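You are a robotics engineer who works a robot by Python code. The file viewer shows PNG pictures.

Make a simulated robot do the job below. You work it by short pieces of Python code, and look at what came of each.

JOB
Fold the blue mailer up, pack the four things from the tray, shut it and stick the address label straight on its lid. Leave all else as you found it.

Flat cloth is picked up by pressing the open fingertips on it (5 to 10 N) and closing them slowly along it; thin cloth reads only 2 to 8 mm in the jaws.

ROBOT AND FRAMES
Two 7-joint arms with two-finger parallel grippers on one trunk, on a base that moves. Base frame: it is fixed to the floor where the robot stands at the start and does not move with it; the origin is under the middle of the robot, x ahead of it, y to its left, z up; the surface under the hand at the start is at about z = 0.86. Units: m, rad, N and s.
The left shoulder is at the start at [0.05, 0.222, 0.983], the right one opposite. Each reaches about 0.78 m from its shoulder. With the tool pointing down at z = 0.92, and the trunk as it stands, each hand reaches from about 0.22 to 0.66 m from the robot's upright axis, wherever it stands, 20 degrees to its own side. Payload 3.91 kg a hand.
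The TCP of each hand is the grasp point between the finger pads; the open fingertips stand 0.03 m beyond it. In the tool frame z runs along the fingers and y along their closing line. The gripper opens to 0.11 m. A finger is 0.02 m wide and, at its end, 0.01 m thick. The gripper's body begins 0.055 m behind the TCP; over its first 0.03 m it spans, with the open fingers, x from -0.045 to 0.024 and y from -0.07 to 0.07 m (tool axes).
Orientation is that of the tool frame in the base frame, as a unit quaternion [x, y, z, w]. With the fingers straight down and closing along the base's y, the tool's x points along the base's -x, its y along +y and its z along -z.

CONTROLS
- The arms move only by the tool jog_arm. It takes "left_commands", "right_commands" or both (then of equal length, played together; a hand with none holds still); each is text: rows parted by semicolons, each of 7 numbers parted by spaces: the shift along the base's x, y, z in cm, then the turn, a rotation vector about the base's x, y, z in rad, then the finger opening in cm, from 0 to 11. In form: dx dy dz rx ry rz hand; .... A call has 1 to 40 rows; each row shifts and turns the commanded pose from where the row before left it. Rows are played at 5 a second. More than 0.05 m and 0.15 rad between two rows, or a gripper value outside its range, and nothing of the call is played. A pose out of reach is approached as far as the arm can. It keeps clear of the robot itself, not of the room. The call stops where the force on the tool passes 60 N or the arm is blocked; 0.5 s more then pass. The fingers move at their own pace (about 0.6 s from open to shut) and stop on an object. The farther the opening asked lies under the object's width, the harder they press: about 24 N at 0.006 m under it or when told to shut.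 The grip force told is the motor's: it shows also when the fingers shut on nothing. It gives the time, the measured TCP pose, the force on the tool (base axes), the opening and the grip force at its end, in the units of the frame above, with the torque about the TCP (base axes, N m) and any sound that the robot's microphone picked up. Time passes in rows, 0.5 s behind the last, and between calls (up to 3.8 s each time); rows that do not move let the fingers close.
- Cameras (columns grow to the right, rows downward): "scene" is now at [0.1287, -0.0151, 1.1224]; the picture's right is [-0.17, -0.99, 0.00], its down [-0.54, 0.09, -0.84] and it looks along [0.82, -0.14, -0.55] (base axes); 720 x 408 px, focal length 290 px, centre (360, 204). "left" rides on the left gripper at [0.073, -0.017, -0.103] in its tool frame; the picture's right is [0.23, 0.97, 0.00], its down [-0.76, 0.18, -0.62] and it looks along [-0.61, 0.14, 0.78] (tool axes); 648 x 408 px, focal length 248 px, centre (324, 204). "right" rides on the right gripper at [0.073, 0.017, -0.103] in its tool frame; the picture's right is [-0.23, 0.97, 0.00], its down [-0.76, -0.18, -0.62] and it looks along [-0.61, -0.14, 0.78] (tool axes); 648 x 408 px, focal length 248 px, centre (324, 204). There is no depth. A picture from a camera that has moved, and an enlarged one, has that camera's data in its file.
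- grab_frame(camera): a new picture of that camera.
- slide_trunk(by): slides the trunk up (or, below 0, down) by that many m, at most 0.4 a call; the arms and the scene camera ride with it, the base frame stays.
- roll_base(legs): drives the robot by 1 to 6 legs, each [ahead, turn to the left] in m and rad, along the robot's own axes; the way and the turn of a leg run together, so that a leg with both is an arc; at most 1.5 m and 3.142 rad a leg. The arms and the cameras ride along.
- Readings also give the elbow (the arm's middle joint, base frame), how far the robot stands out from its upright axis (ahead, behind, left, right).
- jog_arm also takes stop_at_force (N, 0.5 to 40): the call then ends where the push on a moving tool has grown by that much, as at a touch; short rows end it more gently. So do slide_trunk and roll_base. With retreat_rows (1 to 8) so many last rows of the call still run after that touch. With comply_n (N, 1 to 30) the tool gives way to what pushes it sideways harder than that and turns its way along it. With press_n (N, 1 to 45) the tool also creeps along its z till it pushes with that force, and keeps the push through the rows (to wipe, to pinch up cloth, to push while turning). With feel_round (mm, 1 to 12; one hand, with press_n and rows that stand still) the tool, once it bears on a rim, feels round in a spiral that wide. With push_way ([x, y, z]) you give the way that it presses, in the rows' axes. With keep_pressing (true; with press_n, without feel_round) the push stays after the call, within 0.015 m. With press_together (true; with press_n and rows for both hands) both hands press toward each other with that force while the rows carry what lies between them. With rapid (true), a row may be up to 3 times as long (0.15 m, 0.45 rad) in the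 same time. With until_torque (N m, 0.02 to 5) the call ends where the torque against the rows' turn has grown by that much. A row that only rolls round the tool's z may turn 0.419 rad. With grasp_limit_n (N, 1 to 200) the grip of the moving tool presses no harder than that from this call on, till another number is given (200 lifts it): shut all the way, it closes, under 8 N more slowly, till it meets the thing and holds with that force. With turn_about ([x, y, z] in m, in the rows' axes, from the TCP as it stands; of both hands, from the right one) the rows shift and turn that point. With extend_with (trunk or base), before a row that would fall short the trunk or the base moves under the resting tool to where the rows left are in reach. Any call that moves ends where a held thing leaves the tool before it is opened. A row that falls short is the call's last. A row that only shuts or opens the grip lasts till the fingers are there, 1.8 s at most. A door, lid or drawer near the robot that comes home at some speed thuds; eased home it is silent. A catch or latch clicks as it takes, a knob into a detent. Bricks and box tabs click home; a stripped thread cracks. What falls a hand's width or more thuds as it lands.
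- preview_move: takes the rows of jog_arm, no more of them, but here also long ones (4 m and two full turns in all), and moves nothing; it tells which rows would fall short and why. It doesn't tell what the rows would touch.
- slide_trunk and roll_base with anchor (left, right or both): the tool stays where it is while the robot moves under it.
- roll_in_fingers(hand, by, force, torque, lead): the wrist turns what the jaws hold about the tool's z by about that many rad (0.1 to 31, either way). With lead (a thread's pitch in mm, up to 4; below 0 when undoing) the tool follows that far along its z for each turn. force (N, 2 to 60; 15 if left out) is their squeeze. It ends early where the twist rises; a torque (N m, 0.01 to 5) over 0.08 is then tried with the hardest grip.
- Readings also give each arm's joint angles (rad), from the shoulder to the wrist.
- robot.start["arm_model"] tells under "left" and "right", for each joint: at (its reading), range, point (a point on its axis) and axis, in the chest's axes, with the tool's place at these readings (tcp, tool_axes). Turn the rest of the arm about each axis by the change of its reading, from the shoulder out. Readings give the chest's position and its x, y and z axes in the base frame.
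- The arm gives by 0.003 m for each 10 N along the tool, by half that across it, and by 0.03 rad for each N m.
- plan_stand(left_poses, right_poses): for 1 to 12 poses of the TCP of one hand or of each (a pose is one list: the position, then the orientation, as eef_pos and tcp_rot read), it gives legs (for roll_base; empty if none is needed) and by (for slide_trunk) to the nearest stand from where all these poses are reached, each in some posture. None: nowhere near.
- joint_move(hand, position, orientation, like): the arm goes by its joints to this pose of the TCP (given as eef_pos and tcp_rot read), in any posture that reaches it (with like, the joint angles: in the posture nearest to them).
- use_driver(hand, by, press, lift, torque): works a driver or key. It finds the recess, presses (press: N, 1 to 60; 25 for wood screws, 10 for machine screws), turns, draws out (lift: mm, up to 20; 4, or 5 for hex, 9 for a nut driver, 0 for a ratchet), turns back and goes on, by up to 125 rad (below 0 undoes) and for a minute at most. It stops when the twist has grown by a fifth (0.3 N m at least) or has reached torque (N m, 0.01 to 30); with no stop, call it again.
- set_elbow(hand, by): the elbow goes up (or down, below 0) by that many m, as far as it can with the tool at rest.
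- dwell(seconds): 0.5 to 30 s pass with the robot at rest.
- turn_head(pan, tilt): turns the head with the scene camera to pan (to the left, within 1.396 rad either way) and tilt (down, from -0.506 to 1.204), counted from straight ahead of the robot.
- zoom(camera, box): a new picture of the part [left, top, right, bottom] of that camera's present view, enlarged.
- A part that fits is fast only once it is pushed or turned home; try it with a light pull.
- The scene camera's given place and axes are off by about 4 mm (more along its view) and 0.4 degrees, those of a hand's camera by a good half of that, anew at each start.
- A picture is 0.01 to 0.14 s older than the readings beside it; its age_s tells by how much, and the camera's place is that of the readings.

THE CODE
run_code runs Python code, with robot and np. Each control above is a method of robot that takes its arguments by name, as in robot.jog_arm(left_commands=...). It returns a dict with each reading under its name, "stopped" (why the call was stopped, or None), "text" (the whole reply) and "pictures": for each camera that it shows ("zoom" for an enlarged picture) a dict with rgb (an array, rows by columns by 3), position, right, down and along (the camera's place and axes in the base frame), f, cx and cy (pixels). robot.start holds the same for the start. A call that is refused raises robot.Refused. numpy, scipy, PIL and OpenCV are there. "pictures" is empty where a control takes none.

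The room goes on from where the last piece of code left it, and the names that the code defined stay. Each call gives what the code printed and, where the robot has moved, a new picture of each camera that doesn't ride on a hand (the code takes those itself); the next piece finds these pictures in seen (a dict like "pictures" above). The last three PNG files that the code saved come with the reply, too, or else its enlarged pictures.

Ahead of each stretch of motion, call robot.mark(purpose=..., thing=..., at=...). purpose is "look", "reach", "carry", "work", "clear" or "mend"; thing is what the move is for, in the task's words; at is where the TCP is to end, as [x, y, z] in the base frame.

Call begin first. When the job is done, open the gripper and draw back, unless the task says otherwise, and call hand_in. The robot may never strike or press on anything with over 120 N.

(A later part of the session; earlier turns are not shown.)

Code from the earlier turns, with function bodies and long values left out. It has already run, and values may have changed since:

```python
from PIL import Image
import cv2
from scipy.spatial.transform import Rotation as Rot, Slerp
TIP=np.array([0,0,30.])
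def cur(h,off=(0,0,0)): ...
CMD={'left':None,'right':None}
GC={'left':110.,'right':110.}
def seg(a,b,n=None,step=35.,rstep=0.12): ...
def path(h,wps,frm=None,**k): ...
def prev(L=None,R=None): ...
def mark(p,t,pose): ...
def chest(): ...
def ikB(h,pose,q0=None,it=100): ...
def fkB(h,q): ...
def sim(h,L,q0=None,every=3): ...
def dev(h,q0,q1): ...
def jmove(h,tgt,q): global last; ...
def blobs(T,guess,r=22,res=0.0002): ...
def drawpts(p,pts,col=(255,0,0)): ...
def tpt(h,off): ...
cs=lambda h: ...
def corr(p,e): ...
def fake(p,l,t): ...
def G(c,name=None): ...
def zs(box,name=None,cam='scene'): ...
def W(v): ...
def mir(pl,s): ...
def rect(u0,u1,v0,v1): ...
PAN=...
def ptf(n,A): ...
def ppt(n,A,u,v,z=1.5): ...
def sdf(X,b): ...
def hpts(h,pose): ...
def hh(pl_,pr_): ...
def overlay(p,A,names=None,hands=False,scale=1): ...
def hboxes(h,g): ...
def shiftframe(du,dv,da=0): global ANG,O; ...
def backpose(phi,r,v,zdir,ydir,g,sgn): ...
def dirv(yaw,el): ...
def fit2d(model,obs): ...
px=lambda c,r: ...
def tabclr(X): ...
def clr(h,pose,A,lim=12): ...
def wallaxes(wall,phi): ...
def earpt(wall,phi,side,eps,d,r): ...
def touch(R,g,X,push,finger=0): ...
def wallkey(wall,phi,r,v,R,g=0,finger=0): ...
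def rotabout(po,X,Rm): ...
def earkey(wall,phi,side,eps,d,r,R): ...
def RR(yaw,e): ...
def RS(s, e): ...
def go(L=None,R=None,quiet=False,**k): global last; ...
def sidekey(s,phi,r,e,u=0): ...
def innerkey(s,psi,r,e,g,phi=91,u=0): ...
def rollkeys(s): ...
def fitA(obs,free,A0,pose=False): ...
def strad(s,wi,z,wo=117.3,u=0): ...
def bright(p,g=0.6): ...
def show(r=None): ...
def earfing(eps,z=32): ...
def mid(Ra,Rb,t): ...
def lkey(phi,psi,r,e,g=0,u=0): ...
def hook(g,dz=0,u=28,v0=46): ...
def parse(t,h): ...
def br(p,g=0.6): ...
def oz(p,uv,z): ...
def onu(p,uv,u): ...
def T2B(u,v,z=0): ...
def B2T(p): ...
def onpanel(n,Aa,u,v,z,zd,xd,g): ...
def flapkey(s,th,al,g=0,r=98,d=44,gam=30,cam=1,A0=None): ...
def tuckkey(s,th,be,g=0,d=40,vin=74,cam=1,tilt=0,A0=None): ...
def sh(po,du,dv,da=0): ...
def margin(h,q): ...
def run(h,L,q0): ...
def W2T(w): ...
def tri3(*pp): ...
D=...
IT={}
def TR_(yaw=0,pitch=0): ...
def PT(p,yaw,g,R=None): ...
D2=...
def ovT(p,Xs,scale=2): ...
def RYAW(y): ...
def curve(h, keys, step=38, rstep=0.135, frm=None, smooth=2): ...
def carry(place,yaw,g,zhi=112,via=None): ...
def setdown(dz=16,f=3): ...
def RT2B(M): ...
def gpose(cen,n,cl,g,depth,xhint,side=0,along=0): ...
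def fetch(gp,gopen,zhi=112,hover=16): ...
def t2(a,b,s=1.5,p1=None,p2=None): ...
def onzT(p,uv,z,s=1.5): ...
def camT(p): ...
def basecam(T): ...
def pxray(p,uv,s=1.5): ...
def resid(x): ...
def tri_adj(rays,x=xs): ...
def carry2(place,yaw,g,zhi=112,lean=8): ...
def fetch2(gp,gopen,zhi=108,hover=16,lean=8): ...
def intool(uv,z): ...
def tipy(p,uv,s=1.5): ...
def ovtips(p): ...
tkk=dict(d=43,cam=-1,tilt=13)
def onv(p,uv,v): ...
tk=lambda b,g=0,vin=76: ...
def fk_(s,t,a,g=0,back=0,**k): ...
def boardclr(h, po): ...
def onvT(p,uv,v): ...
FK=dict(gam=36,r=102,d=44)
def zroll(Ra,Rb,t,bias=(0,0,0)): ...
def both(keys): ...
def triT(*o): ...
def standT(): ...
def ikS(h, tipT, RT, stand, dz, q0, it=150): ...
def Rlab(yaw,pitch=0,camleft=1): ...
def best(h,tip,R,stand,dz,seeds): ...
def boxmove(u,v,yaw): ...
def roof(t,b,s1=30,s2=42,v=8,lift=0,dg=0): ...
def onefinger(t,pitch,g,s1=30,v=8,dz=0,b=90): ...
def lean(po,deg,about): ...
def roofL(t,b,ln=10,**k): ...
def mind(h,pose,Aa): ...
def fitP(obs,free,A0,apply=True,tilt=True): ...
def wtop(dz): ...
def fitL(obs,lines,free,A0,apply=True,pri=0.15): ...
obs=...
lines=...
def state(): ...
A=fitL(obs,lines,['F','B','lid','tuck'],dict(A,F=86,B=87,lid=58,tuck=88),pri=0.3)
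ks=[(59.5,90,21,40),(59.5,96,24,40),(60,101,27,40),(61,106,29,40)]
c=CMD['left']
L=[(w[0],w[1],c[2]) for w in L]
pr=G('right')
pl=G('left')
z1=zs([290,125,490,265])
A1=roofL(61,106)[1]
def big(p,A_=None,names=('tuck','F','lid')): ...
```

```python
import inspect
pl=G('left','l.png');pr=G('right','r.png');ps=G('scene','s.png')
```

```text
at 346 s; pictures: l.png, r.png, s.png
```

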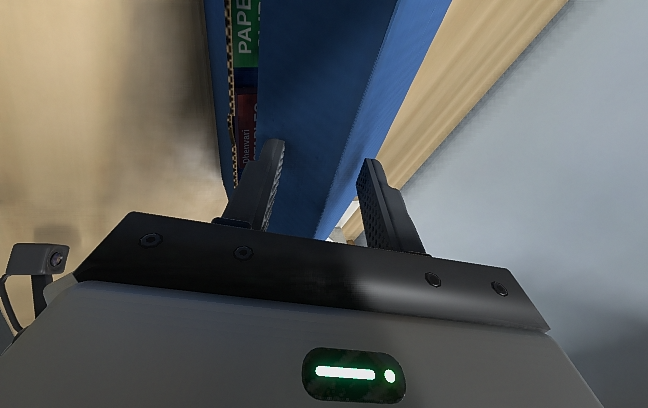

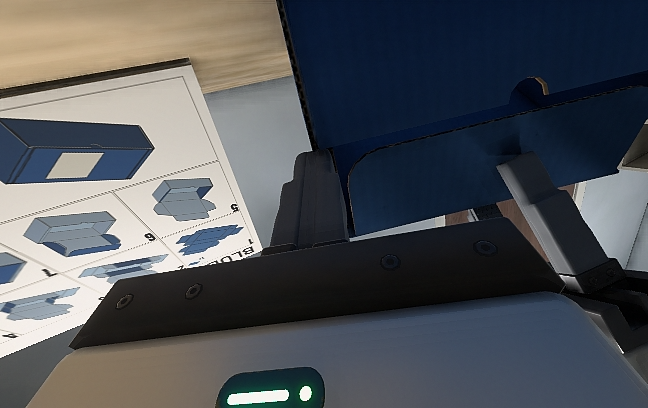

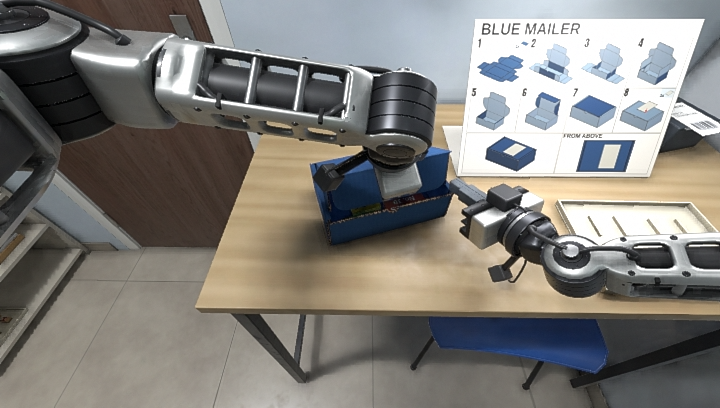

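```python
print({k:(v[0],v[1],v[2]) for k,v in PAN.items()})
print(PAN['tuck'][3]);print(PAN['F'][3]);print(PAN['lid'][3]);print(PAN['fL'][3])
A.update(lid=60,tuck=102)
state()
show()
for t,b in [(61,106),(64,106),(68,105),(72,103),(74,100)]:
    po,Aa=roofL(t,b,s2=40)
    print(t,b,np.round(po[0]+po[1]@TIP,1),round(po[2],1),'tuck tip',ppt('tuck',Aa,359,0,.15).round(1),'f-',np.round(po[0]+po[1]@np.array([0,-po[2]/2,30]),1),clr('left',po,Aa,6))
for k in [(73,24,54),(76,10,64),(82,0,70),(92.5,0,70)]:
    po,Aa=onefinger(*k)
    print(k,np.round(po[0]+po[1]@TIP,1),'f-',np.round(po[0]+po[1]@np.array([0,-po[2]/2,30]),1),'tuck tip',ppt('tuck',Aa,359,0,.15).round(1),clr('left',po,Aa,6))
z=zs([300,135,470,250],'z.png')
```

```text
{'base': (None, None, None), 'F': ('base', (-74, 0), (0, 1, 0)), 'B': ('base', (74, 0), (0, -1, 0)), 'lid': ('B', (147, 0), (0, -1, 0)), 'tuck': ('lid', (291.5, 0), (0, -1, 0)), 'eFL': ('F', (0, 112), (1, 0, 0)), 'eBL': ('B', (0, 112), (1, 0, 0)), 'oL': ('base', (0, 114.5), (1, 0, 0)), 'sL': ('oL', (0, 188), (1, 0, 0)), 'iL': ('sL', (0, 194.5), (1, 0, 0)), 'fL': ('lid', (0, 103.5), (1, 0, 0)), 'eFR': ('F', (0, -112), (-1, 0, 0)), 'eBR': ('B', (0, -112), (-1, 0, 0)), 'oR': ('base', (0, -114.5), (-1, 0, 0)), 'sR': ('oR', (0, -188), (-1, 0, 0)), 'iR': ('sR', (0, -194.5), (-1, 0, 0)), 'fR': ('lid', (0, -103.5), (-1, 0, 0))}
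[(291.5, 100), (343, 100), (354, 94), (359, 82), (359, -82), (354, -94), (343, -100), (291.5, -100)]
[(-146.3, -112), (-146.3, 112), (-74, 112), (-74, -112)]
[(147, -103.5), (147, 103.5), (291.5, 103.5), (291.5, -103.5)]
[(149, 103.5), (151, 113), (157, 124), (169, 137), (188, 153), (210, 168), (263, 168), (285, 103.5)]
f+ in lid [266.2  15.7   2.7] f- in tuck [335.5  15.9  -2.3]
hinge [77.8  0.  74.4] tuck tip [-68.8   0.   90.6] F top inner [-79.8   0.   73.6] rho 147.5 room 157.7
left tip [-43.6, 7.9, 127.1] z [ 0.52 -0.18 -0.83] y [ 0.85 -0.01  0.53] g 47.0 F [-3.8 -1.3  2.5] T [0.   0.16 0.01] gf 0.8 q [ 1.61  0.15 -1.71  1.8   0.99 -1.48  0.39]
right tip [-69.8, -115.6, 85.1] z [ 0.96  0.13 -0.25] y [-0.14  0.99 -0.  ] g 0.0 F [-1.7 -0.7 16.2] T [ 0.11 -0.42 -0.02] gf 18.8 q [ 1.32  1.12 -2.1   2.16 -0.75 -0.78  2.06]
stopped: None ['time: 346.0', 'right_still pressing with: 18']
61 106 [-38.5   8.1 125.7] 45.0 tuck tip [-64.6   0.   86.5] f- [-57.8   8.1 114.1] ['f+/lid -0', 'f-/tuck -0']
64 106 [-41.1   8.1 119.6] 45.0 tuck tip [-65.1   0.   79. ] f- [-59.7   8.1 106.9] ['f+/lid -0', 'f-/tuck -0']
68 105 [-44.2   8.1 111.3] 45.5 tuck tip [-66.2   0.   69.2] f- [-62.3   8.1  97.4] ['f+/lid -0', 'f-/tuck -0']
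72 103 [-47.2   8.1 102.8] 46.4 tuck tip [-67.8   0.   59.5] f- [-64.9   8.1  87.8] ['f+/lid -0', 'f-/tuck -0']
74 100 [-49.1   8.1  98.6] 47.7 tuck tip [-70.7   0.   55. ] f- [-67.3   8.1  83.2] ['f-/F 5', 'f+/lid -0', 'f-/tuck -0']
(73, 24, 54) [-54.    8.  103.8] f- [-78.6   8.   92.9] tuck tip [-82.3   0.   60.9] ['f+/lid -0']
(76, 10, 64) [-62.8   8.  103.6] f- [-94.3   8.   98.1] tuck tip [-81.4   0.   52.5] ['f+/lid -0']
(82, 0, 70) [-69.3   8.   97.6] f- [-104.3    8.    97.6] tuck tip [-78.2   0.   36. ] ['f+/lid -0']
(92.5, 0, 70) [-71.7   8.   76.7] f- [-106.7    8.    76.7] tuck tip [-68.6   0.    8.2] ['f+/lid -0']
at 346 s; pictures: z.png
```

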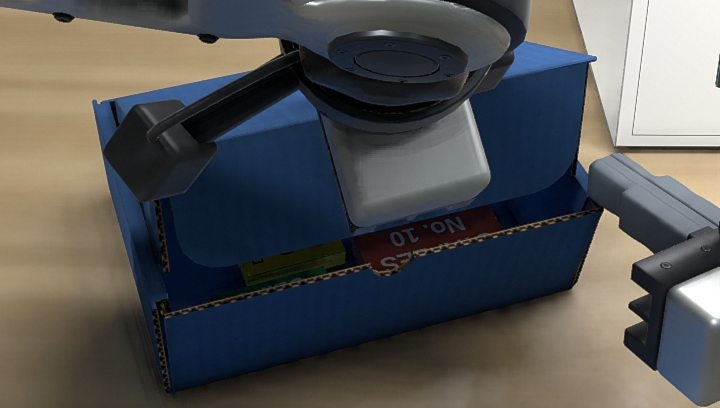

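```python
keys=[]
for t,b in [(64,106),(68,105),(72,103)]:
    po,Aa=roofL(t,b,s2=40); keys.append((po[0],po[1],GC['left']))
print(GC,CMD['left'][0], keys[0][0])
L=path('left',keys,step=6)
mark('work','mailer lid and tuck flap',keys[-1])
go(L=L,stop_at_force=10)
pl=G('left','l.png');pr=G('right','r.png');z=zs([300,135,470,250],'z.png')
```

```text
{'left': 46.94827347615289, 'right': 0.0} [-57.96673212  13.6004574  151.05972326] [-57.66972365  13.33098331 144.01499495]
left tip [-46.9, 8.2, 102.0] z [ 0.63 -0.18 -0.76] y [ 0.77 -0.    0.64] g 48.0 F [-3.   1.5  3.2] T [ 0.01 -0.06  0.02] gf 2.7 q [ 1.57  0.1  -1.81  1.84  0.8  -1.52  0.51]
right tip [-70.4, -115.6, 85.7] z [ 0.96  0.13 -0.25] y [-0.14  0.99 -0.  ] g 0.0 F [-1.5 -1.6 17. ] T [ 0.1 -0.4  0. ] gf 19.1 q [ 1.32  1.12 -2.1   2.16 -0.75 -0.78  2.06]
stopped: None ['time: 347.6', 'right_still pressing with: 18']
at 348 s; pictures: scene, l.png, r.png, z.png
```

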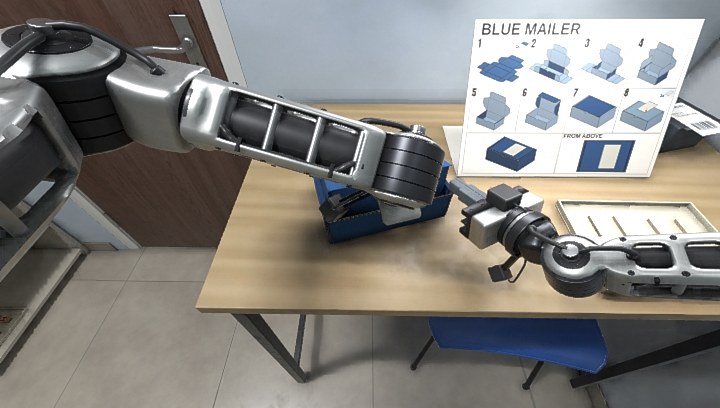

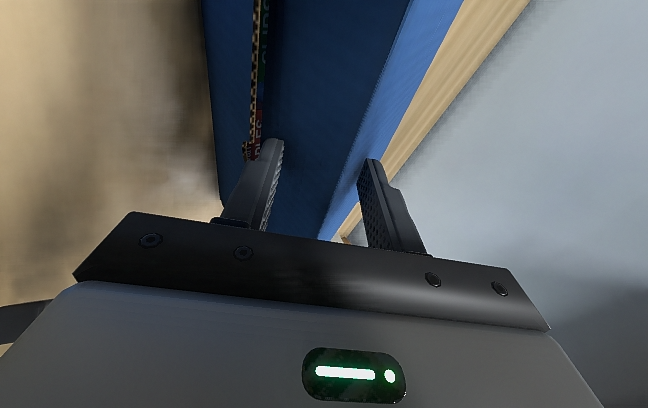

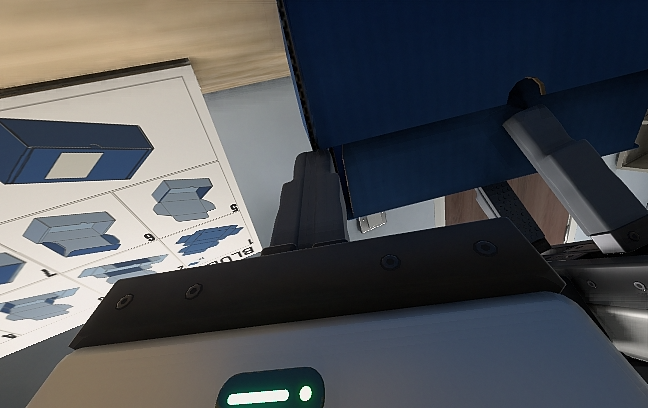

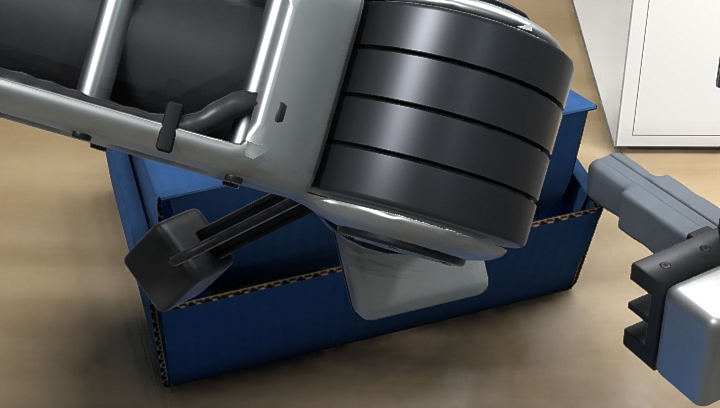

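```python
A.update(lid=72,tuck=100)
k1,A1=onefinger(73,24,55);k2,A2=onefinger(76,10,65)
L=path('left',[k1,k2],step=14,rstep=0.07)
for w in L:
    fp=w[0]+w[1]@np.array([0,w[2]/2,30]);fm=w[0]+w[1]@np.array([0,-w[2]/2,30])
    print(np.round(fp,1),np.round(fm,1),round(w[2],1),clr('left',w,dict(A,lid=74,tuck=92),5))
prev(L=L);sim('left',L)
```

```text
[-29.1   8.  117.4] [-67.9   8.2  88.1] 48.6 ['f+/lid 4', 'f-/tuck -3']
[-29.    7.9 116.7] [-70.7   8.2  88.9] 50.2 ['f+/lid 3', 'f-/tuck -0']
[-29.    7.9 116.1] [-73.6   8.2  89.8] 51.8 ['f+/lid 3', 'f-/tuck 3']
[-29.1   7.9 115.5] [-76.6   8.1  91. ] 53.4 ['f+/lid 2']
[-29.3   8.  114.8] [-79.6   8.   92.5] 55.0 ['f+/lid 2']
[-29.7   8.  113.5] [-83.5   8.   93.4] 57.5 ['f+/lid 1']
[-30.1   8.  112.1] [-87.5   8.   94.6] 60.0 ['f+/lid -1']
[-30.6   8.  110.7] [-91.4   8.   96.1] 62.5 ['f+/lid -2']
[-31.3   8.  109.2] [-95.3   8.   97.9] 65.0 ['f+/lid -2']
preview(9): every row is in reach
0 [ 1.57  0.08 -1.78  1.79  0.88 -1.53  0.47] err 0.0000 elbow [-78. 302. 337.]
3 [ 1.57  0.05 -1.7   1.65  1.1  -1.57  0.35] err 0.0000 elbow [-81. 292. 337.]
6 [ 1.54  0.05 -1.63  1.54  1.26 -1.57  0.23] err 0.0000 elbow [-81. 293. 332.]
8 [ 1.52  0.06 -1.58  1.48  1.35 -1.58  0.15] err 0.0000 elbow [-80. 296. 327.]
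at 348 s; pictures: scene
```

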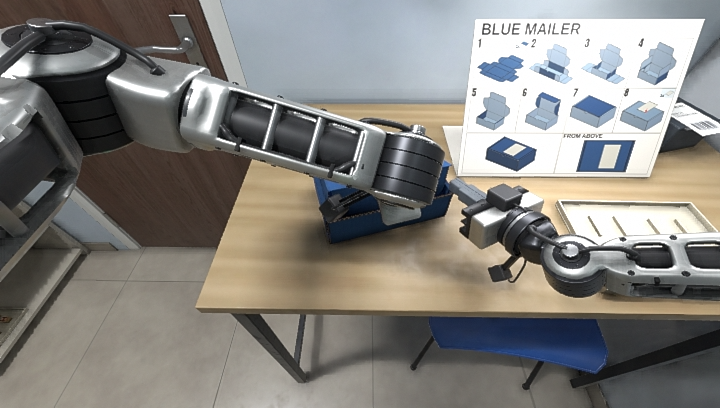

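```python
L=path('left',[(k1,dict(n=2)),(k2,dict(n=2))])
L=path('left',[(k1,dict(n=2)),(k2,dict(n=2))])
a=CMD['left']
print([round(np.linalg.norm(Rot.from_matrix(q[1]@p[1].T).as_rotvec()),3) for p,q in zip([a]+L[:-1],L)])
L=path('left',[(k1,dict(n=3)),(k2,dict(n=2))])
gs=[50.2,53.4,56.6,60.8,65]
L=[(w[0],w[1],g) for w,g in zip(L,gs)]
print([round(np.linalg.norm(Rot.from_matrix(q[1]@p[1].T).as_rotvec()),3) for p,q in zip([a]+L[:-1],L)])
mark('work','mailer lid',L[-1])
go(L=L,stop_at_force=10)
pl=G('left','l.png');pr=G('right','r.png');z=zs([300,135,470,250],'z.png')
```

```text
[np.float64(0.166), np.float64(0.166), np.float64(0.122), np.float64(0.122)]
[np.float64(0.111), np.float64(0.111), np.float64(0.111), np.float64(0.122), np.float64(0.122)]
left tip [-60.6, 8.3, 103.7] z [ 0.18 -0.   -0.98] y [ 0.98 -0.    0.18] g 65.8 F [ 3.5 -0.1  3.6] T [ 0.03 -0.18  0.  ] gf 1.4 q [ 1.52  0.07 -1.59  1.48  1.35 -1.57  0.14]
right tip [-70.2, -115.8, 85.5] z [ 0.96  0.13 -0.25] y [-0.14  0.99 -0.  ] g 0.0 F [-2.1 -1.4 16.8] T [ 0.11 -0.41 -0.02] gf 18.3 q [ 1.31  1.12 -2.1   2.16 -0.76 -0.78  2.07]
stopped: None ['time: 349.0', 'right_still pressing with: 18']
at 349 s; pictures: scene, l.png, r.png, z.png
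```

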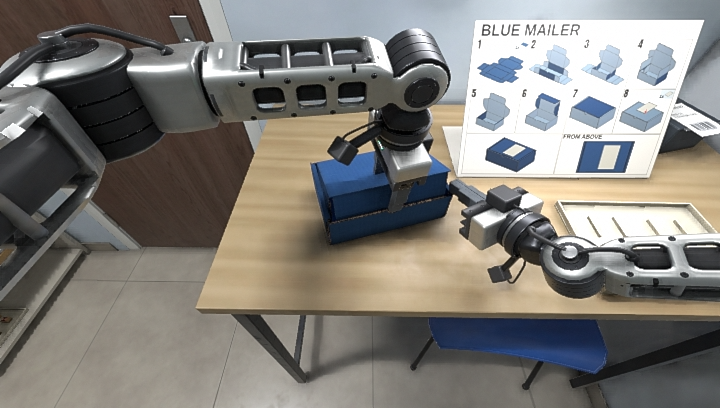

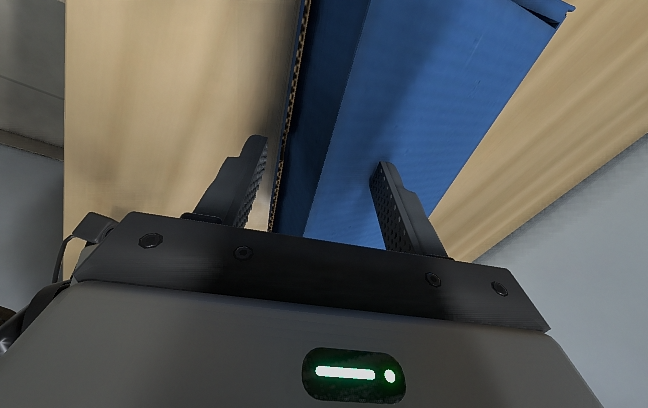

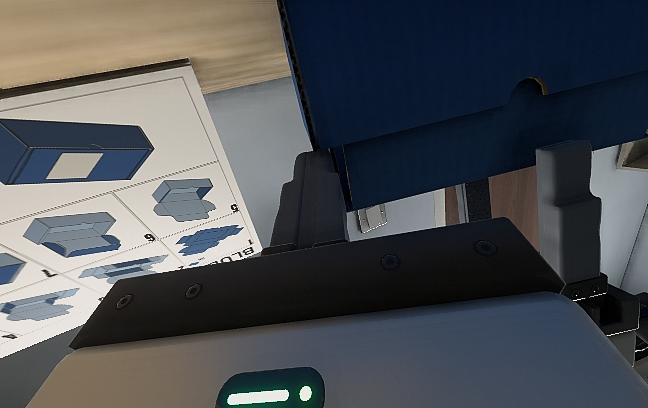

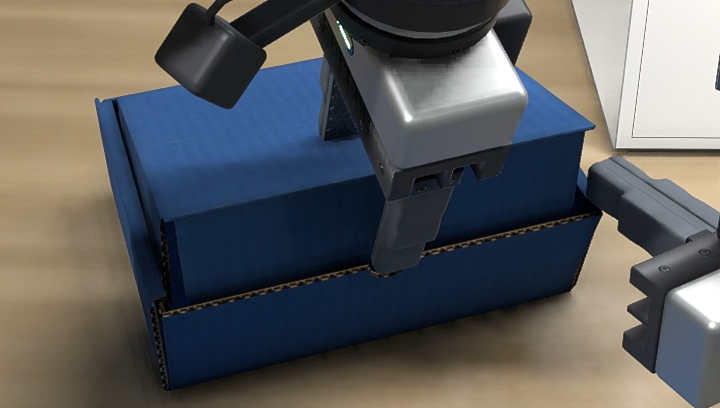

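```python
A.update(lid=76,tuck=92)
CMD['right']=(cur('right')[0]-np.array([0,0,0.]),CMD['right'][1],0.0)
r0=CMD['right']
r1=(r0[0]+np.array([-8,-10,12.]),r0[1],0.0);r2=(r0[0]+np.array([-45,-50,35.]),r0[1],0.0)
R=path('right',[(r1,dict(n=1)),(r2,dict(n=2))])
for w in R: print(clr('right',w,A,10))
mark('clear','mailer side wall',R[-1])
prev(R=R)
go(R=R)
k3,A3=onefinger(82,0,70);k4,A4=onefinger(90,0,70)
L=path('left',[(k3,dict(n=2)),(k4,dict(n=2))])
L=[(w[0],w[1],70.) for w in L]
mark('work','mailer lid',L[-1])
go(L=L,stop_at_force=10)
pl=G('left','l.png');pr=G('right','r.png');z=zs([300,135,470,250],'z.png')
```

```text
[]
[]
[]
preview(3): every row is in reach
right off by [ 0.9 -1.1 -9.2]
left tip [-61.3, 6.9, 102.7] z [ 0.17  0.   -0.99] y [ 0.99 -0.    0.17] g 64.6 F [-1.1 -0.6  2.5] T [ 0.03 -0.1   0.  ] gf 0.6 q [ 1.52  0.07 -1.59  1.48  1.35 -1.57  0.14]
right tip [-114.5, -166.8, 110.4] z [ 0.95  0.13 -0.28] y [-0.14  0.99  0.  ] g 0.0 F [ 0.3 -0.1  0.3] T [ 0.03 -0.02  0.02] gf 18.8 q [ 1.36  1.44 -2.08  2.26 -0.83 -0.55  2.09]
stopped: None ['time: 350.0']
left off by [ 2.3 -1.2 -1.5]
left tip [-68.7, 6.7, 81.3] z [ 0.   -0.01 -1.  ] y [ 1. -0.  0.] g 70.5 F [1.6 0.6 2.8] T [-0.03 -0.15 -0.06] gf 0.6 q [ 1.44  0.07 -1.54  1.38  1.44 -1.56  0.03]
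right tip [-114.2, -166.7, 109.9] z [ 0.95  0.13 -0.28] y [-0.14  0.99  0.  ] g 0.0 F [-0.1  0.8  0.4] T [-0.01  0.02  0.  ] gf 18.9 q [ 1.36  1.43 -2.08  2.26 -0.84 -0.55  2.09]
stopped: None ['time: 351.4']
at 351 s; pictures: scene, l.png, r.png, z.png
```

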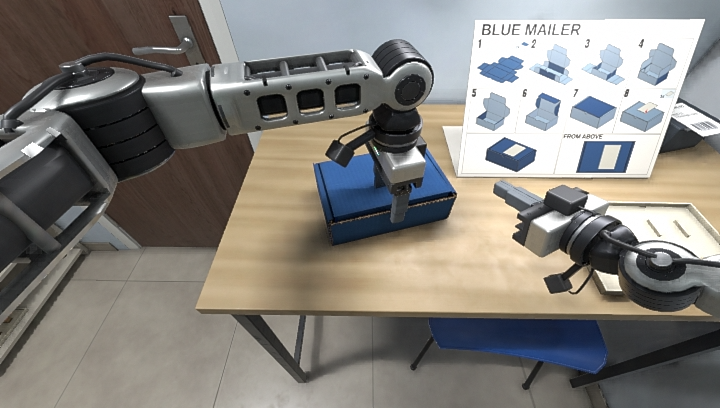

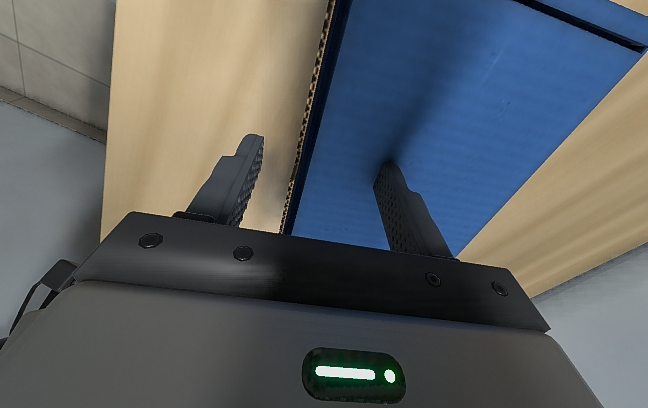

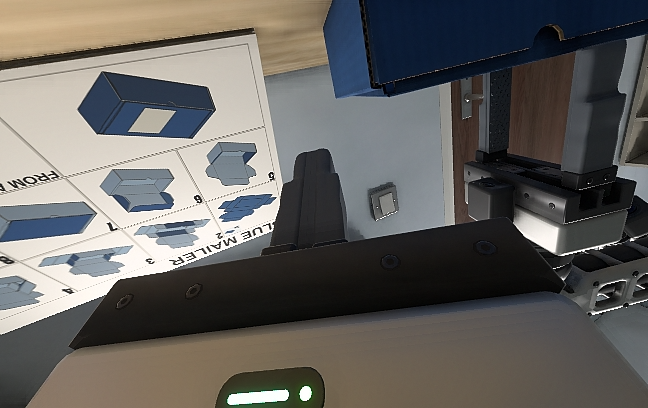

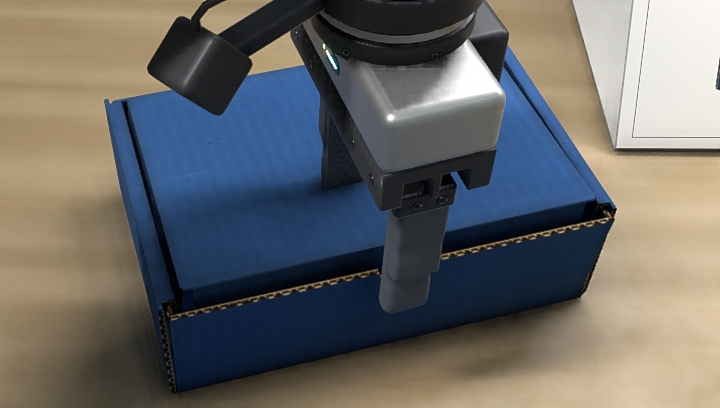

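```python
a=CMD['left'];t=(a[0]+[0,0,-11.],a[1],70.)
L=seg(a,t,n=4)
mark('work','mailer lid',t)
go(L=L,stop_at_force=8)
pl=G('left','l.png');pr=G('right','r.png');z=zs([300,135,470,250],'z.png')
```

```text
left tip [-68.8, 6.7, 80.9] z [ 0. -0. -1.] y [ 1. -0.  0.] g 70.3 F [0.3 0.7 2.5] T [ 0.02 -0.08 -0.02] gf 0.3 q [ 1.44  0.07 -1.54  1.38  1.44 -1.56  0.04]
right tip [-114.6, -168.0, 109.3] z [ 0.95  0.13 -0.28] y [-0.14  0.99  0.  ] g 0.0 F [-0.6 -0.9 -0.6] T [ 0.04 -0.02 -0.03] gf 18.7 q [ 1.36  1.43 -2.08  2.26 -0.84 -0.55  2.09]
stopped: stopped in row 3 (left hand): the force on the tool changed by as much as was asked; the commanded pose now lies on the row's line, as far along as the tool got ['time: 352.5']
at 353 s; pictures: scene, l.png, r.png, z.png
```

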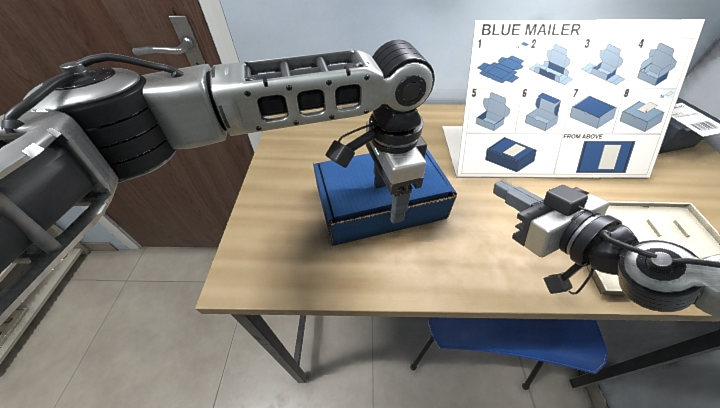

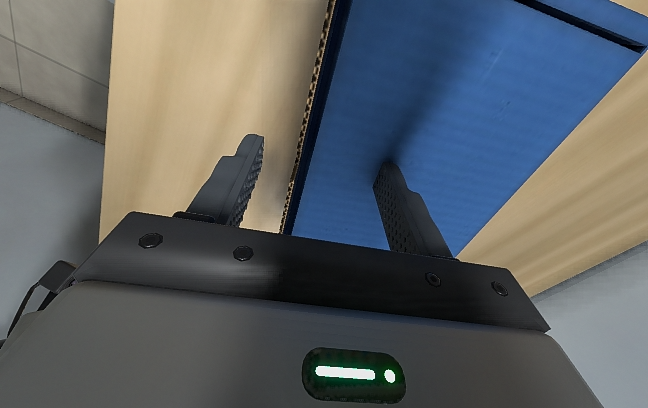

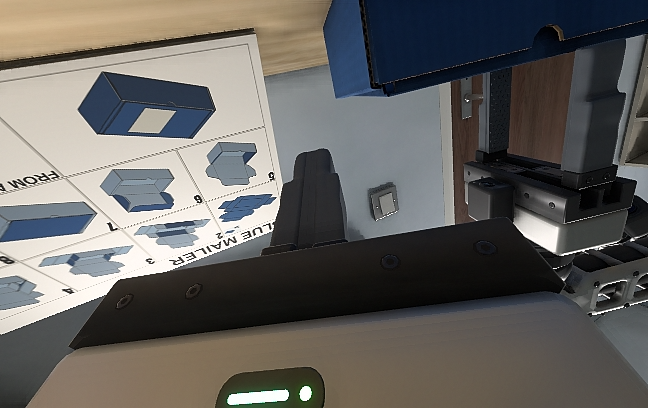

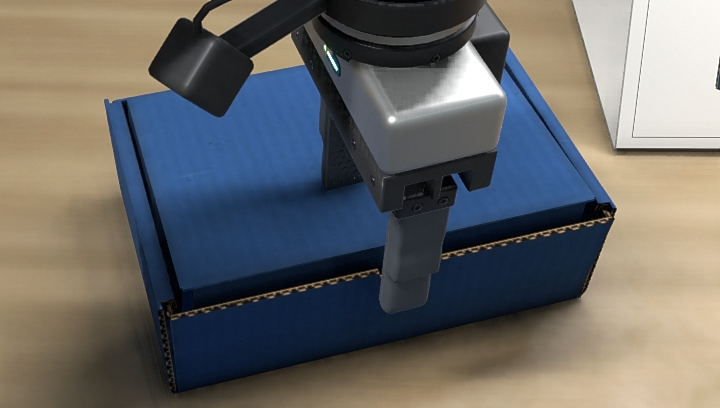

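```python
z1=zs([320,0,490,107],None,'right');z2=zs([478,0,648,107],None,'right')
z3=zs([312,180,372,250],None);z4=zs([410,150,470,220],None)
Image.fromarray(np.vstack([br(z1,0.45)[::-1,::-1],br(z2,0.45)[::-1,::-1]])).save('a.png')
print(z3['rgb'].shape,z4['rgb'].shape)
Image.fromarray(cv2.resize(np.hstack([br(z3,0.6),br(z4,0.6)]),None,fx=1.6,fy=1.6,interpolation=cv2.INTER_CUBIC)).save('b.png')
A.update(lid=90.5,tuck=90)
Image.fromarray(overlay(dict(z,rgb=br(z)),A,names=['lid','F','sL','sR'],scale=2)).save('c.png')
```

```text
(408, 720, 3) (408, 720, 3)
at 353 s; pictures: a.png, c.png
```

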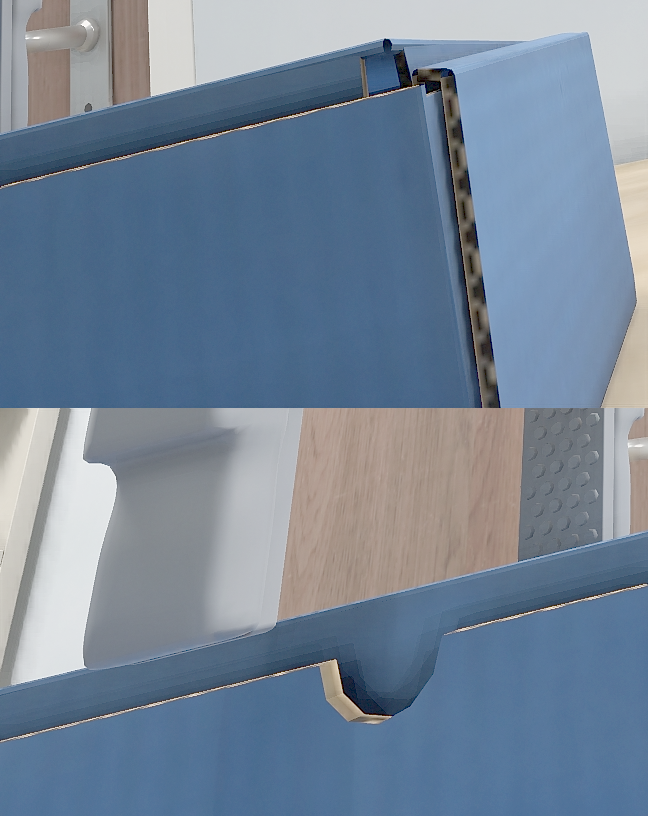

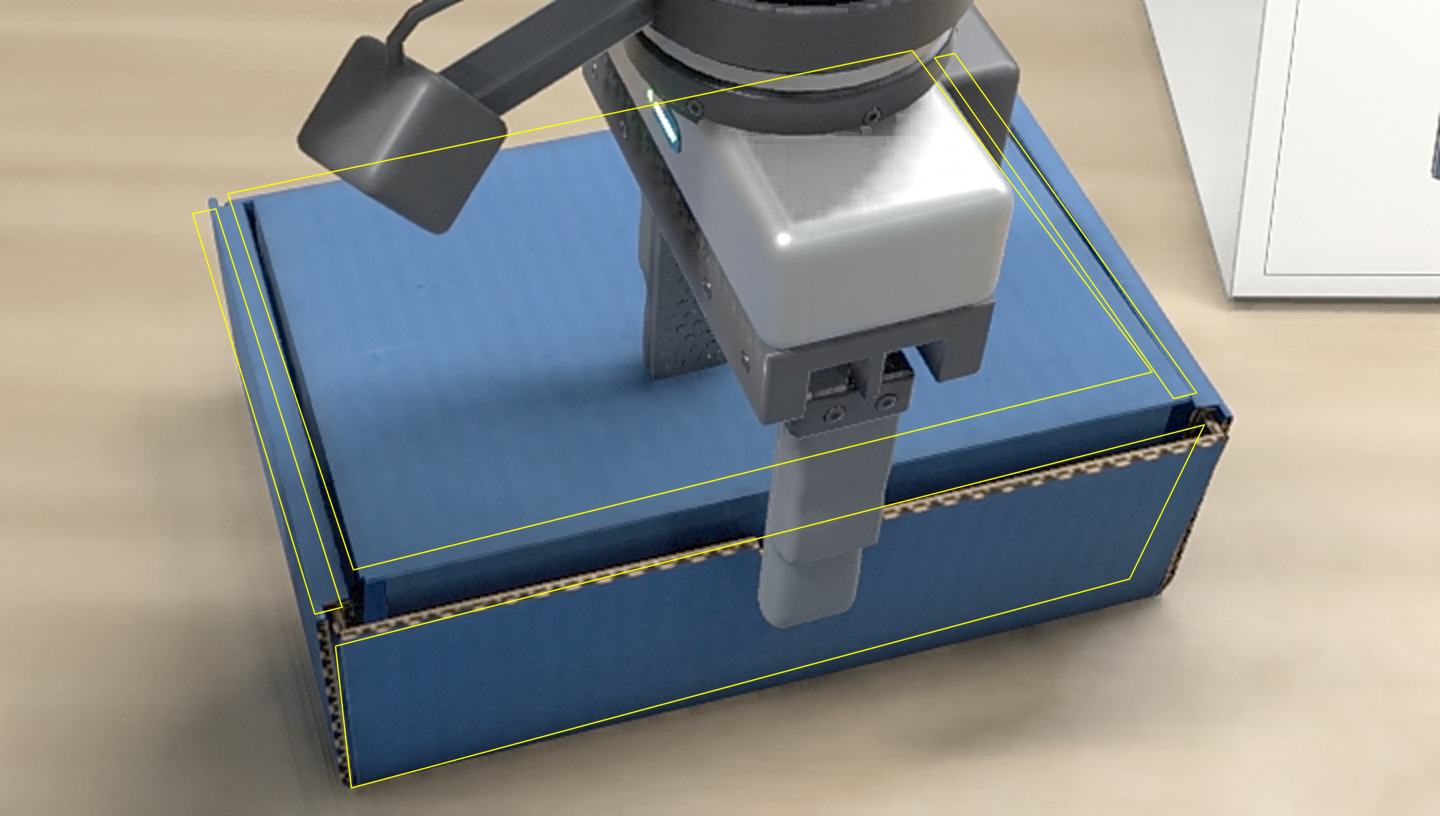

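```python
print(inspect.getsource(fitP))
print(PAN['sR'][3],PAN['oR'][3],PAN['iR'][3],PAN['eFR'][3],PAN['B'][3])
obs=[(z,'lid',(291.5,103.5),(181,290)),(z,'lid',(291.5,-103.5),(595,198.5)),(z,'lid',(147,103.5),(125,101.5)),
(z,'F',(-146.3,112),(170,316)),(z,'F',(-146.3,-112),(611,217)),(z,'F',(-74,112),(176,393)),(z,'F',(-74,-112),(581,297)),
(z1,'lid',(291.5,-103.5),(262,361)),(z1,'F',(-146.3,-112),(220,322))]
A2=fitL(obs,[],['B','F','lid'],A,apply=False)
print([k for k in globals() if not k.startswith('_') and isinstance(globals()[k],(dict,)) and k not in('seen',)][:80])
import os;print(sorted(os.listdir('.')))
```

```text
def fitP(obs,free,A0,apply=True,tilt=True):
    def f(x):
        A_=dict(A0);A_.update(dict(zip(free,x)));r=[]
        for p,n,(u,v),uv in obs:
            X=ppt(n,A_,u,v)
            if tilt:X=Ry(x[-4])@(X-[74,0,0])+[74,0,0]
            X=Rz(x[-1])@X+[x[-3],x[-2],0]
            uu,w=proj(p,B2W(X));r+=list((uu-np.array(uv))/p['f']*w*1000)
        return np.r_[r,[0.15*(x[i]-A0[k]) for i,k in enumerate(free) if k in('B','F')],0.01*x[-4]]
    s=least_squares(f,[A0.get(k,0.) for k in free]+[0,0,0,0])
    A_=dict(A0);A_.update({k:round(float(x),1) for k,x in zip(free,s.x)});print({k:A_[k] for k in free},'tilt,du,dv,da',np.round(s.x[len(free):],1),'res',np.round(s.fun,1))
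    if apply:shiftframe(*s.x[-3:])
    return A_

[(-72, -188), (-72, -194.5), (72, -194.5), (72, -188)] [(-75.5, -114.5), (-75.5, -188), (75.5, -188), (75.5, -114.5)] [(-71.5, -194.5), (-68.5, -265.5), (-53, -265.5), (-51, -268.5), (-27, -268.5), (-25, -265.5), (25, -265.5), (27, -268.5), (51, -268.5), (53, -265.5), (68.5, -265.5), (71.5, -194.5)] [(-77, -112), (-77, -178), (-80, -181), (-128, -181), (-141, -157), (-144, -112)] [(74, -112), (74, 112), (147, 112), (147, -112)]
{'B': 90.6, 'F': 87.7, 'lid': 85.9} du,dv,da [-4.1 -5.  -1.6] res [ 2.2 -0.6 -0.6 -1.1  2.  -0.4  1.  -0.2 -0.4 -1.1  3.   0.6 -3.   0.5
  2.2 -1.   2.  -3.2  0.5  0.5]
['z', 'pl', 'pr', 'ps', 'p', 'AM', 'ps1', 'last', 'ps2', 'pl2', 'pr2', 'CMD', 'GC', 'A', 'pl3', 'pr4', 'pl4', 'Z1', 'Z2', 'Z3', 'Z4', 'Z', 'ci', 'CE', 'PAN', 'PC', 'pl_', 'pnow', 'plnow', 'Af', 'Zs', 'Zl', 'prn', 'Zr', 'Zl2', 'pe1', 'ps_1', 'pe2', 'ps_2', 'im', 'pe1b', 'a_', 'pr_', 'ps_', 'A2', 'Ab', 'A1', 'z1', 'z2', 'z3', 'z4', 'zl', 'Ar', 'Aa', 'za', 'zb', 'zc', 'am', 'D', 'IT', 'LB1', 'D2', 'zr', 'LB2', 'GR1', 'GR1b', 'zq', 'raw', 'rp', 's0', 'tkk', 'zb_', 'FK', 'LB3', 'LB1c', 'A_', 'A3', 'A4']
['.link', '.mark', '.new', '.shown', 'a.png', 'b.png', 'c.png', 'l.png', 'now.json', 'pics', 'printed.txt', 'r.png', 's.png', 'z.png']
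at 353 s; pictures: none, as the robot has not moved
```

```python
print(IT)
print(D if len(str(D))<1500 else str(D)[:1500])
print(str(D2)[:800]);print(str(FK)[:800]);print(str(tkk)[:500])
print(os.listdir('pics')[-30:] if os.path.isdir('pics') else None)
ims=[k for k,v in globals().items() if isinstance(v,dict) and 'rgb' in v]
print([(k,np.round(W2T(globals()[k]['position'])).tolist(),round(globals()[k]['f'])) for k in ims])
```

```text
{'purple': array([[  63.8, -413.1,   16.4],
       [  46.9, -468.7,   28.8],
       [   1.5, -455.6,   25.6],
       [  18.4, -400. ,   13.2]]), 'red': array([[ -25.54624802, -407.10499036,   21.38234986],
       [  -6.53701309, -448.42969257,   21.98678698],
       [ -82.03844319, -483.93522568,   22.01440716],
       [-101.65445225, -442.51264089,   20.88204122],
       [-101.63479542, -443.2243261 ,    9.66646516],
       [ -83.05933935, -483.78888408,   11.31707891]]), 'yellow': array([[   8.9329748 , -500.1066255 ,   14.80353395],
       [  37.64227381, -549.57372473,   22.77951243],
       [ -30.13519638, -587.93030986,   27.66085229],
       [ -59.12762902, -538.19561284,   20.42536709],
       [ -58.09369644, -540.47185017,    8.84329183],
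       [   8.84658436, -501.74287065,    3.69932487]]), 'green': array([[ -34.575953  , -605.24187976,   14.86945442],
       [ -37.56419927, -647.34147548,   14.60726882],
       [-103.69176521, -642.07493217,   14.58891659],
       [-100.70498654, -599.93292101,   14.79723853],
       [ -99.75903228, -600.28928874,    3.0202459 ],
       [-104.77450103, -640.61021494,    4.79653547]]), 'rim': array([[  82.4257906 , -396.1407422 ,   13.63590161],
       [  68.12165038, -656.50897738,   14.54526313],
       [-121.84711577, -645.98806363,   13.14631853],
       [-107.50354555, -385.76785144,   12.47844976]]), 'ribs': array([[  42.03053248, -490.0785852 ,   10.00756645],
       [  -4.54401072, -487.45181642,   10.10105249],
       [  31.18744819, -603.95006052,    9.79555459],
       [  -5.53085003, -601.571206  ,    9.99908548],
       [ -79.67655086, -549.3126049 ,    9.42015246],
       [ -49.36112487, -590.78247657,    9.77043336],
       [ -83.00883918, -588.94574668,    9.79171436],
       [ -41.66406073, -483.01401433,   10.39160709]])}
{'purple': [[(188, 101), (375, 139), (317, 307), (133, 263), (145, 289), (326, 334)], [(166, 80), (370, 134), (305, 298), (105, 239), (105, 254), (301, 311)], [(162, 108), (381, 122), (311, 298), (98, 281), (86, 326), (294, 347)]], 'red': [[(145, 414), (290, 347), (415, 608), (269, 682), (279, 700), (415, 636)], [(132, 402), (278, 335), (404, 601), (255, 673), (246, 677), None], [(135, 411), (284, 341), (408, 611), (259, 682), (232, 727), (377, 657)]], 'yellow': [[(471, 315), (645, 191), (786, 417), (606, 535), (606, 557), None], [(448, 291), (636, 178), (783, 410), (591, 521), (579, 529), (437, 307)], [(443, 326), (642, 182), (801, 396), (595, 534), (562, 583), (416, 380)]], 'green': [[(832, 464), None, (958, 703), (814, 692), (802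, 707), (938, 720)], [(813, 442), (956, 452), (939, 680), (795, 670), (769, 675), None], [(807, 475), (953, 486), (935, 714), (789, 703), (743, 746), (885, 757)]], 'rim': [[(114, 66), (1005, 115), (969, 767), (79, 717)], [(88, 41), (986, 89), (951, 744), (52, 697)], [(81, 77), (982, 123), None, (43, 735)]], 'ribs': [[(436, 216), (428, 373), (821, 255), (813, 378), (635, 631), (777, 527), (771, 641), (412, 498)], [(406, 186), (399, 344), (795, 224), (787, 348), (612, 597), (751, 498), (746, 614), (384, 472)], [(395, 237), (386, 393), None, None, (595, 654), (738, 548), (731, 662), None]]}
{'purple': [[(184, 91), (376, 138), (316, 305), (130, 252), (140, 267), (320, 320)], [(146, 94), (390, 127), (315, 295), (74, 260), None, (273, 329)]], 'red': [[(144, 409), (288, 341), (413, 606), (271, 675), None, None], [(133, 407), (281, 337), None, (256, 674), (207, 705), None]], 'yellow': [[(464, 301), (643, 185), (788, 415), (601, 527), (595, 533), (463, 322)], [(427, 307), (644, 179), None, None, None, (374, 346)]], 'green': [[(821, 448), (963, 459), None, None, None, None], [None, None, None, None, None, None]], 'rim': [[(112, 55), (992, 102), None, (78, 697)], [(61, 58), None, None, (21, 716)]], 'ribs': [[None, (419, 357), (805, 236), (800, 358), (625, 607), (763, 503), (758, 614), (405, 476)], [(366, 212), (357, 369), None, None, None, None, None, None]]}
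{'gam': 36, 'r': 102, 'd': 44}
{'d': 43, 'cam': -1, 'tilt': 13}
['246_left.png', '275_zoom.json', '819_scene.png', '068_zoom.json', '693_zoom.json', '541_zoom.json', '377_zoom.json', '000_right.json', '435_scene.png', '797_zoom.png', '865_left.png', '755_left.png', '519_scene.json', '125_zoom.json', '463_zoom.png', '841_scene.json', '814_scene.png', '768_right.json', '086_zoom.png', '494_scene.json', '294_zoom.png', '733_scene.png', '149_zoom.png', '131_zoom.json', '640_zoom.png', '031_zoom.png', '542_zoom.png', '501_left.png', '564_zoom.json', '123_zoom.png']
[('z', [-317.0, 2.0, 458.0], 1030), ('pl', [-35.0, 21.0, 213.0], 248), ('pr', [-122.0, -266.0, 78.0], 248), ('ps', [-319.0, 2.0, 457.0], 290), ('p', [-317.0, 2.0, 455.0], 1693), ('ps1', [-470.0, -214.0, 335.0], 290), ('ps2', [-318.0, 3.0, 335.0], 290), ('pl2', [-106.0, -13.0, 481.0], 248), ('pr2', [-181.0, -313.0, 445.0], 248), ('pl3', [-124.0, 134.0, 173.0], 248), ('pr4', [-74.0, -67.0, 135.0], 248), ('pl4', [-126.0, 134.0, 172.0], 248), ('Z1', [-318.0, 2.0, 340.0], 846), ('Z2', [-318.0, 2.0, 343.0], 846), ('Z3', [-74.0, -67.0, 135.0], 1488), ('Z4', [-319.0, 3.0, 336.0], 1742), ('Z', [-318.0, 2.0, 340.0], 615), ('pl_', [-55.0, 364.0, 166.0], 248), ('pnow', [-319.0, 1.0, 336.0], 290), ('plnow', [-5.0, 422.0, 44.0], 248), ('Zs', [-319.0, 1.0, 335.0], 697), ('Zl', [-5.0, 422.0, 44.0], 675), ('prn', [-175.0, 99.0, 54.0], 248), ('Zr', [-100.0, 44.0, 154.0], 1012), ('Zl2', [-5.0, 422.0, 44.0], 675), ('pe1', [-64.0, 344.0, 51.0], 248), ('ps_1', [-319.0, 1.0, 336.0], 290), ('pe2', [-81.0, 429.0, 65.0], 248), ('ps_2', [-319.0, 1.0, 337.0], 290), ('im', [-105.0, 212.0, 166.0], 1004), ('pe1b', [-64.0, 344.0, 51.0], 248), ('pr_', [-100.0, 44.0, 154.0], 248), ('ps_', [-318.0, 1.0, 343.0], 804), ('z1', [-122.0, -266.0, 78.0], 945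), ('z2', [-122.0, -266.0, 78.0], 945), ('z3', [-317.0, 2.0, 458.0], 1693), ('z4', [-317.0, 2.0, 458.0], 1693), ('zl', [-124.0, 404.0, 207.0], 723), ('za', [-317.0, 2.0, 457.0], 2370), ('zb', [-317.0, 2.0, 456.0], 1247), ('zc', [-111.0, -232.0, 58.0], 920), ('LB1', [-123.0, -452.0, 255.0], 1012), ('zr', [-98.0, -691.0, 136.0], 562), ('LB2', [-87.0, -538.0, 174.0], 843), ('GR1', [-87.0, -538.0, 174.0], 1124), ('GR1b', [-87.0, -538.0, 174.0], 778), ('zq', [-98.0, -691.0, 165.0], 632), ('rp', [-95.0, -693.0, 170.0], 248), ('s0', [-267.0, -493.0, 346.0], 248), ('zb_', [45.0, 321.0, 315.0], 810), ('LB3', [-317.0, 2.0, 455.0], 1693), ('LB1c', [-123.0, -453.0, 254.0], 1012)]
at 353 s; pictures: none, as the robot has not moved
```

```python
import json,glob
fs=sorted(glob.glob('pics/*.png'))
print(len(fs),fs[-5:]);print(open(fs[-1][:-4]+'.json').read()[:800])
sel=fs[-200:]
def sheet(sel,name,cols=8,w=240,h=150):
    rows=[];ims=[]
    for f in sel:
        im=cv2.resize(np.array(Image.open(f).convert('RGB')),(w,h),interpolation=cv2.INTER_AREA);im=(255*(im/255.)**0.7).astype(np.uint8)
        cv2.putText(im,os.path.basename(f)[:5],(2,14),0,0.5,(255,0,0),2);ims.append(im)
    while len(ims)%cols:ims.append(np.zeros_like(ims[0]))
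    Image.fromarray(np.vstack([np.hstack(ims[i:i+cols]) for i in range(0,len(ims),cols)])).save(name)
sel=[f for f in fs[-190:] if 'scene' not in f]
sheet(sel[:56],'a.png');sheet(sel[56:112],'b.png')
```

```text
672 ['pics/880_scene.png', 'pics/881_zoom.png', 'pics/882_zoom.png', 'pics/883_zoom.png', 'pics/884_zoom.png']
{"position": [0.3179, 0.1739, 1.3175], "right": [-0.2261, -0.9741, 0.0001], "down": [-0.7441, 0.1727, -0.6453], "along": [0.6286, -0.1459, -0.7639], "f": 1692.6, "cx": -106.3, "cy": 314.7, "age_s": 0.026}
at 353 s; pictures: a.png, b.png
```

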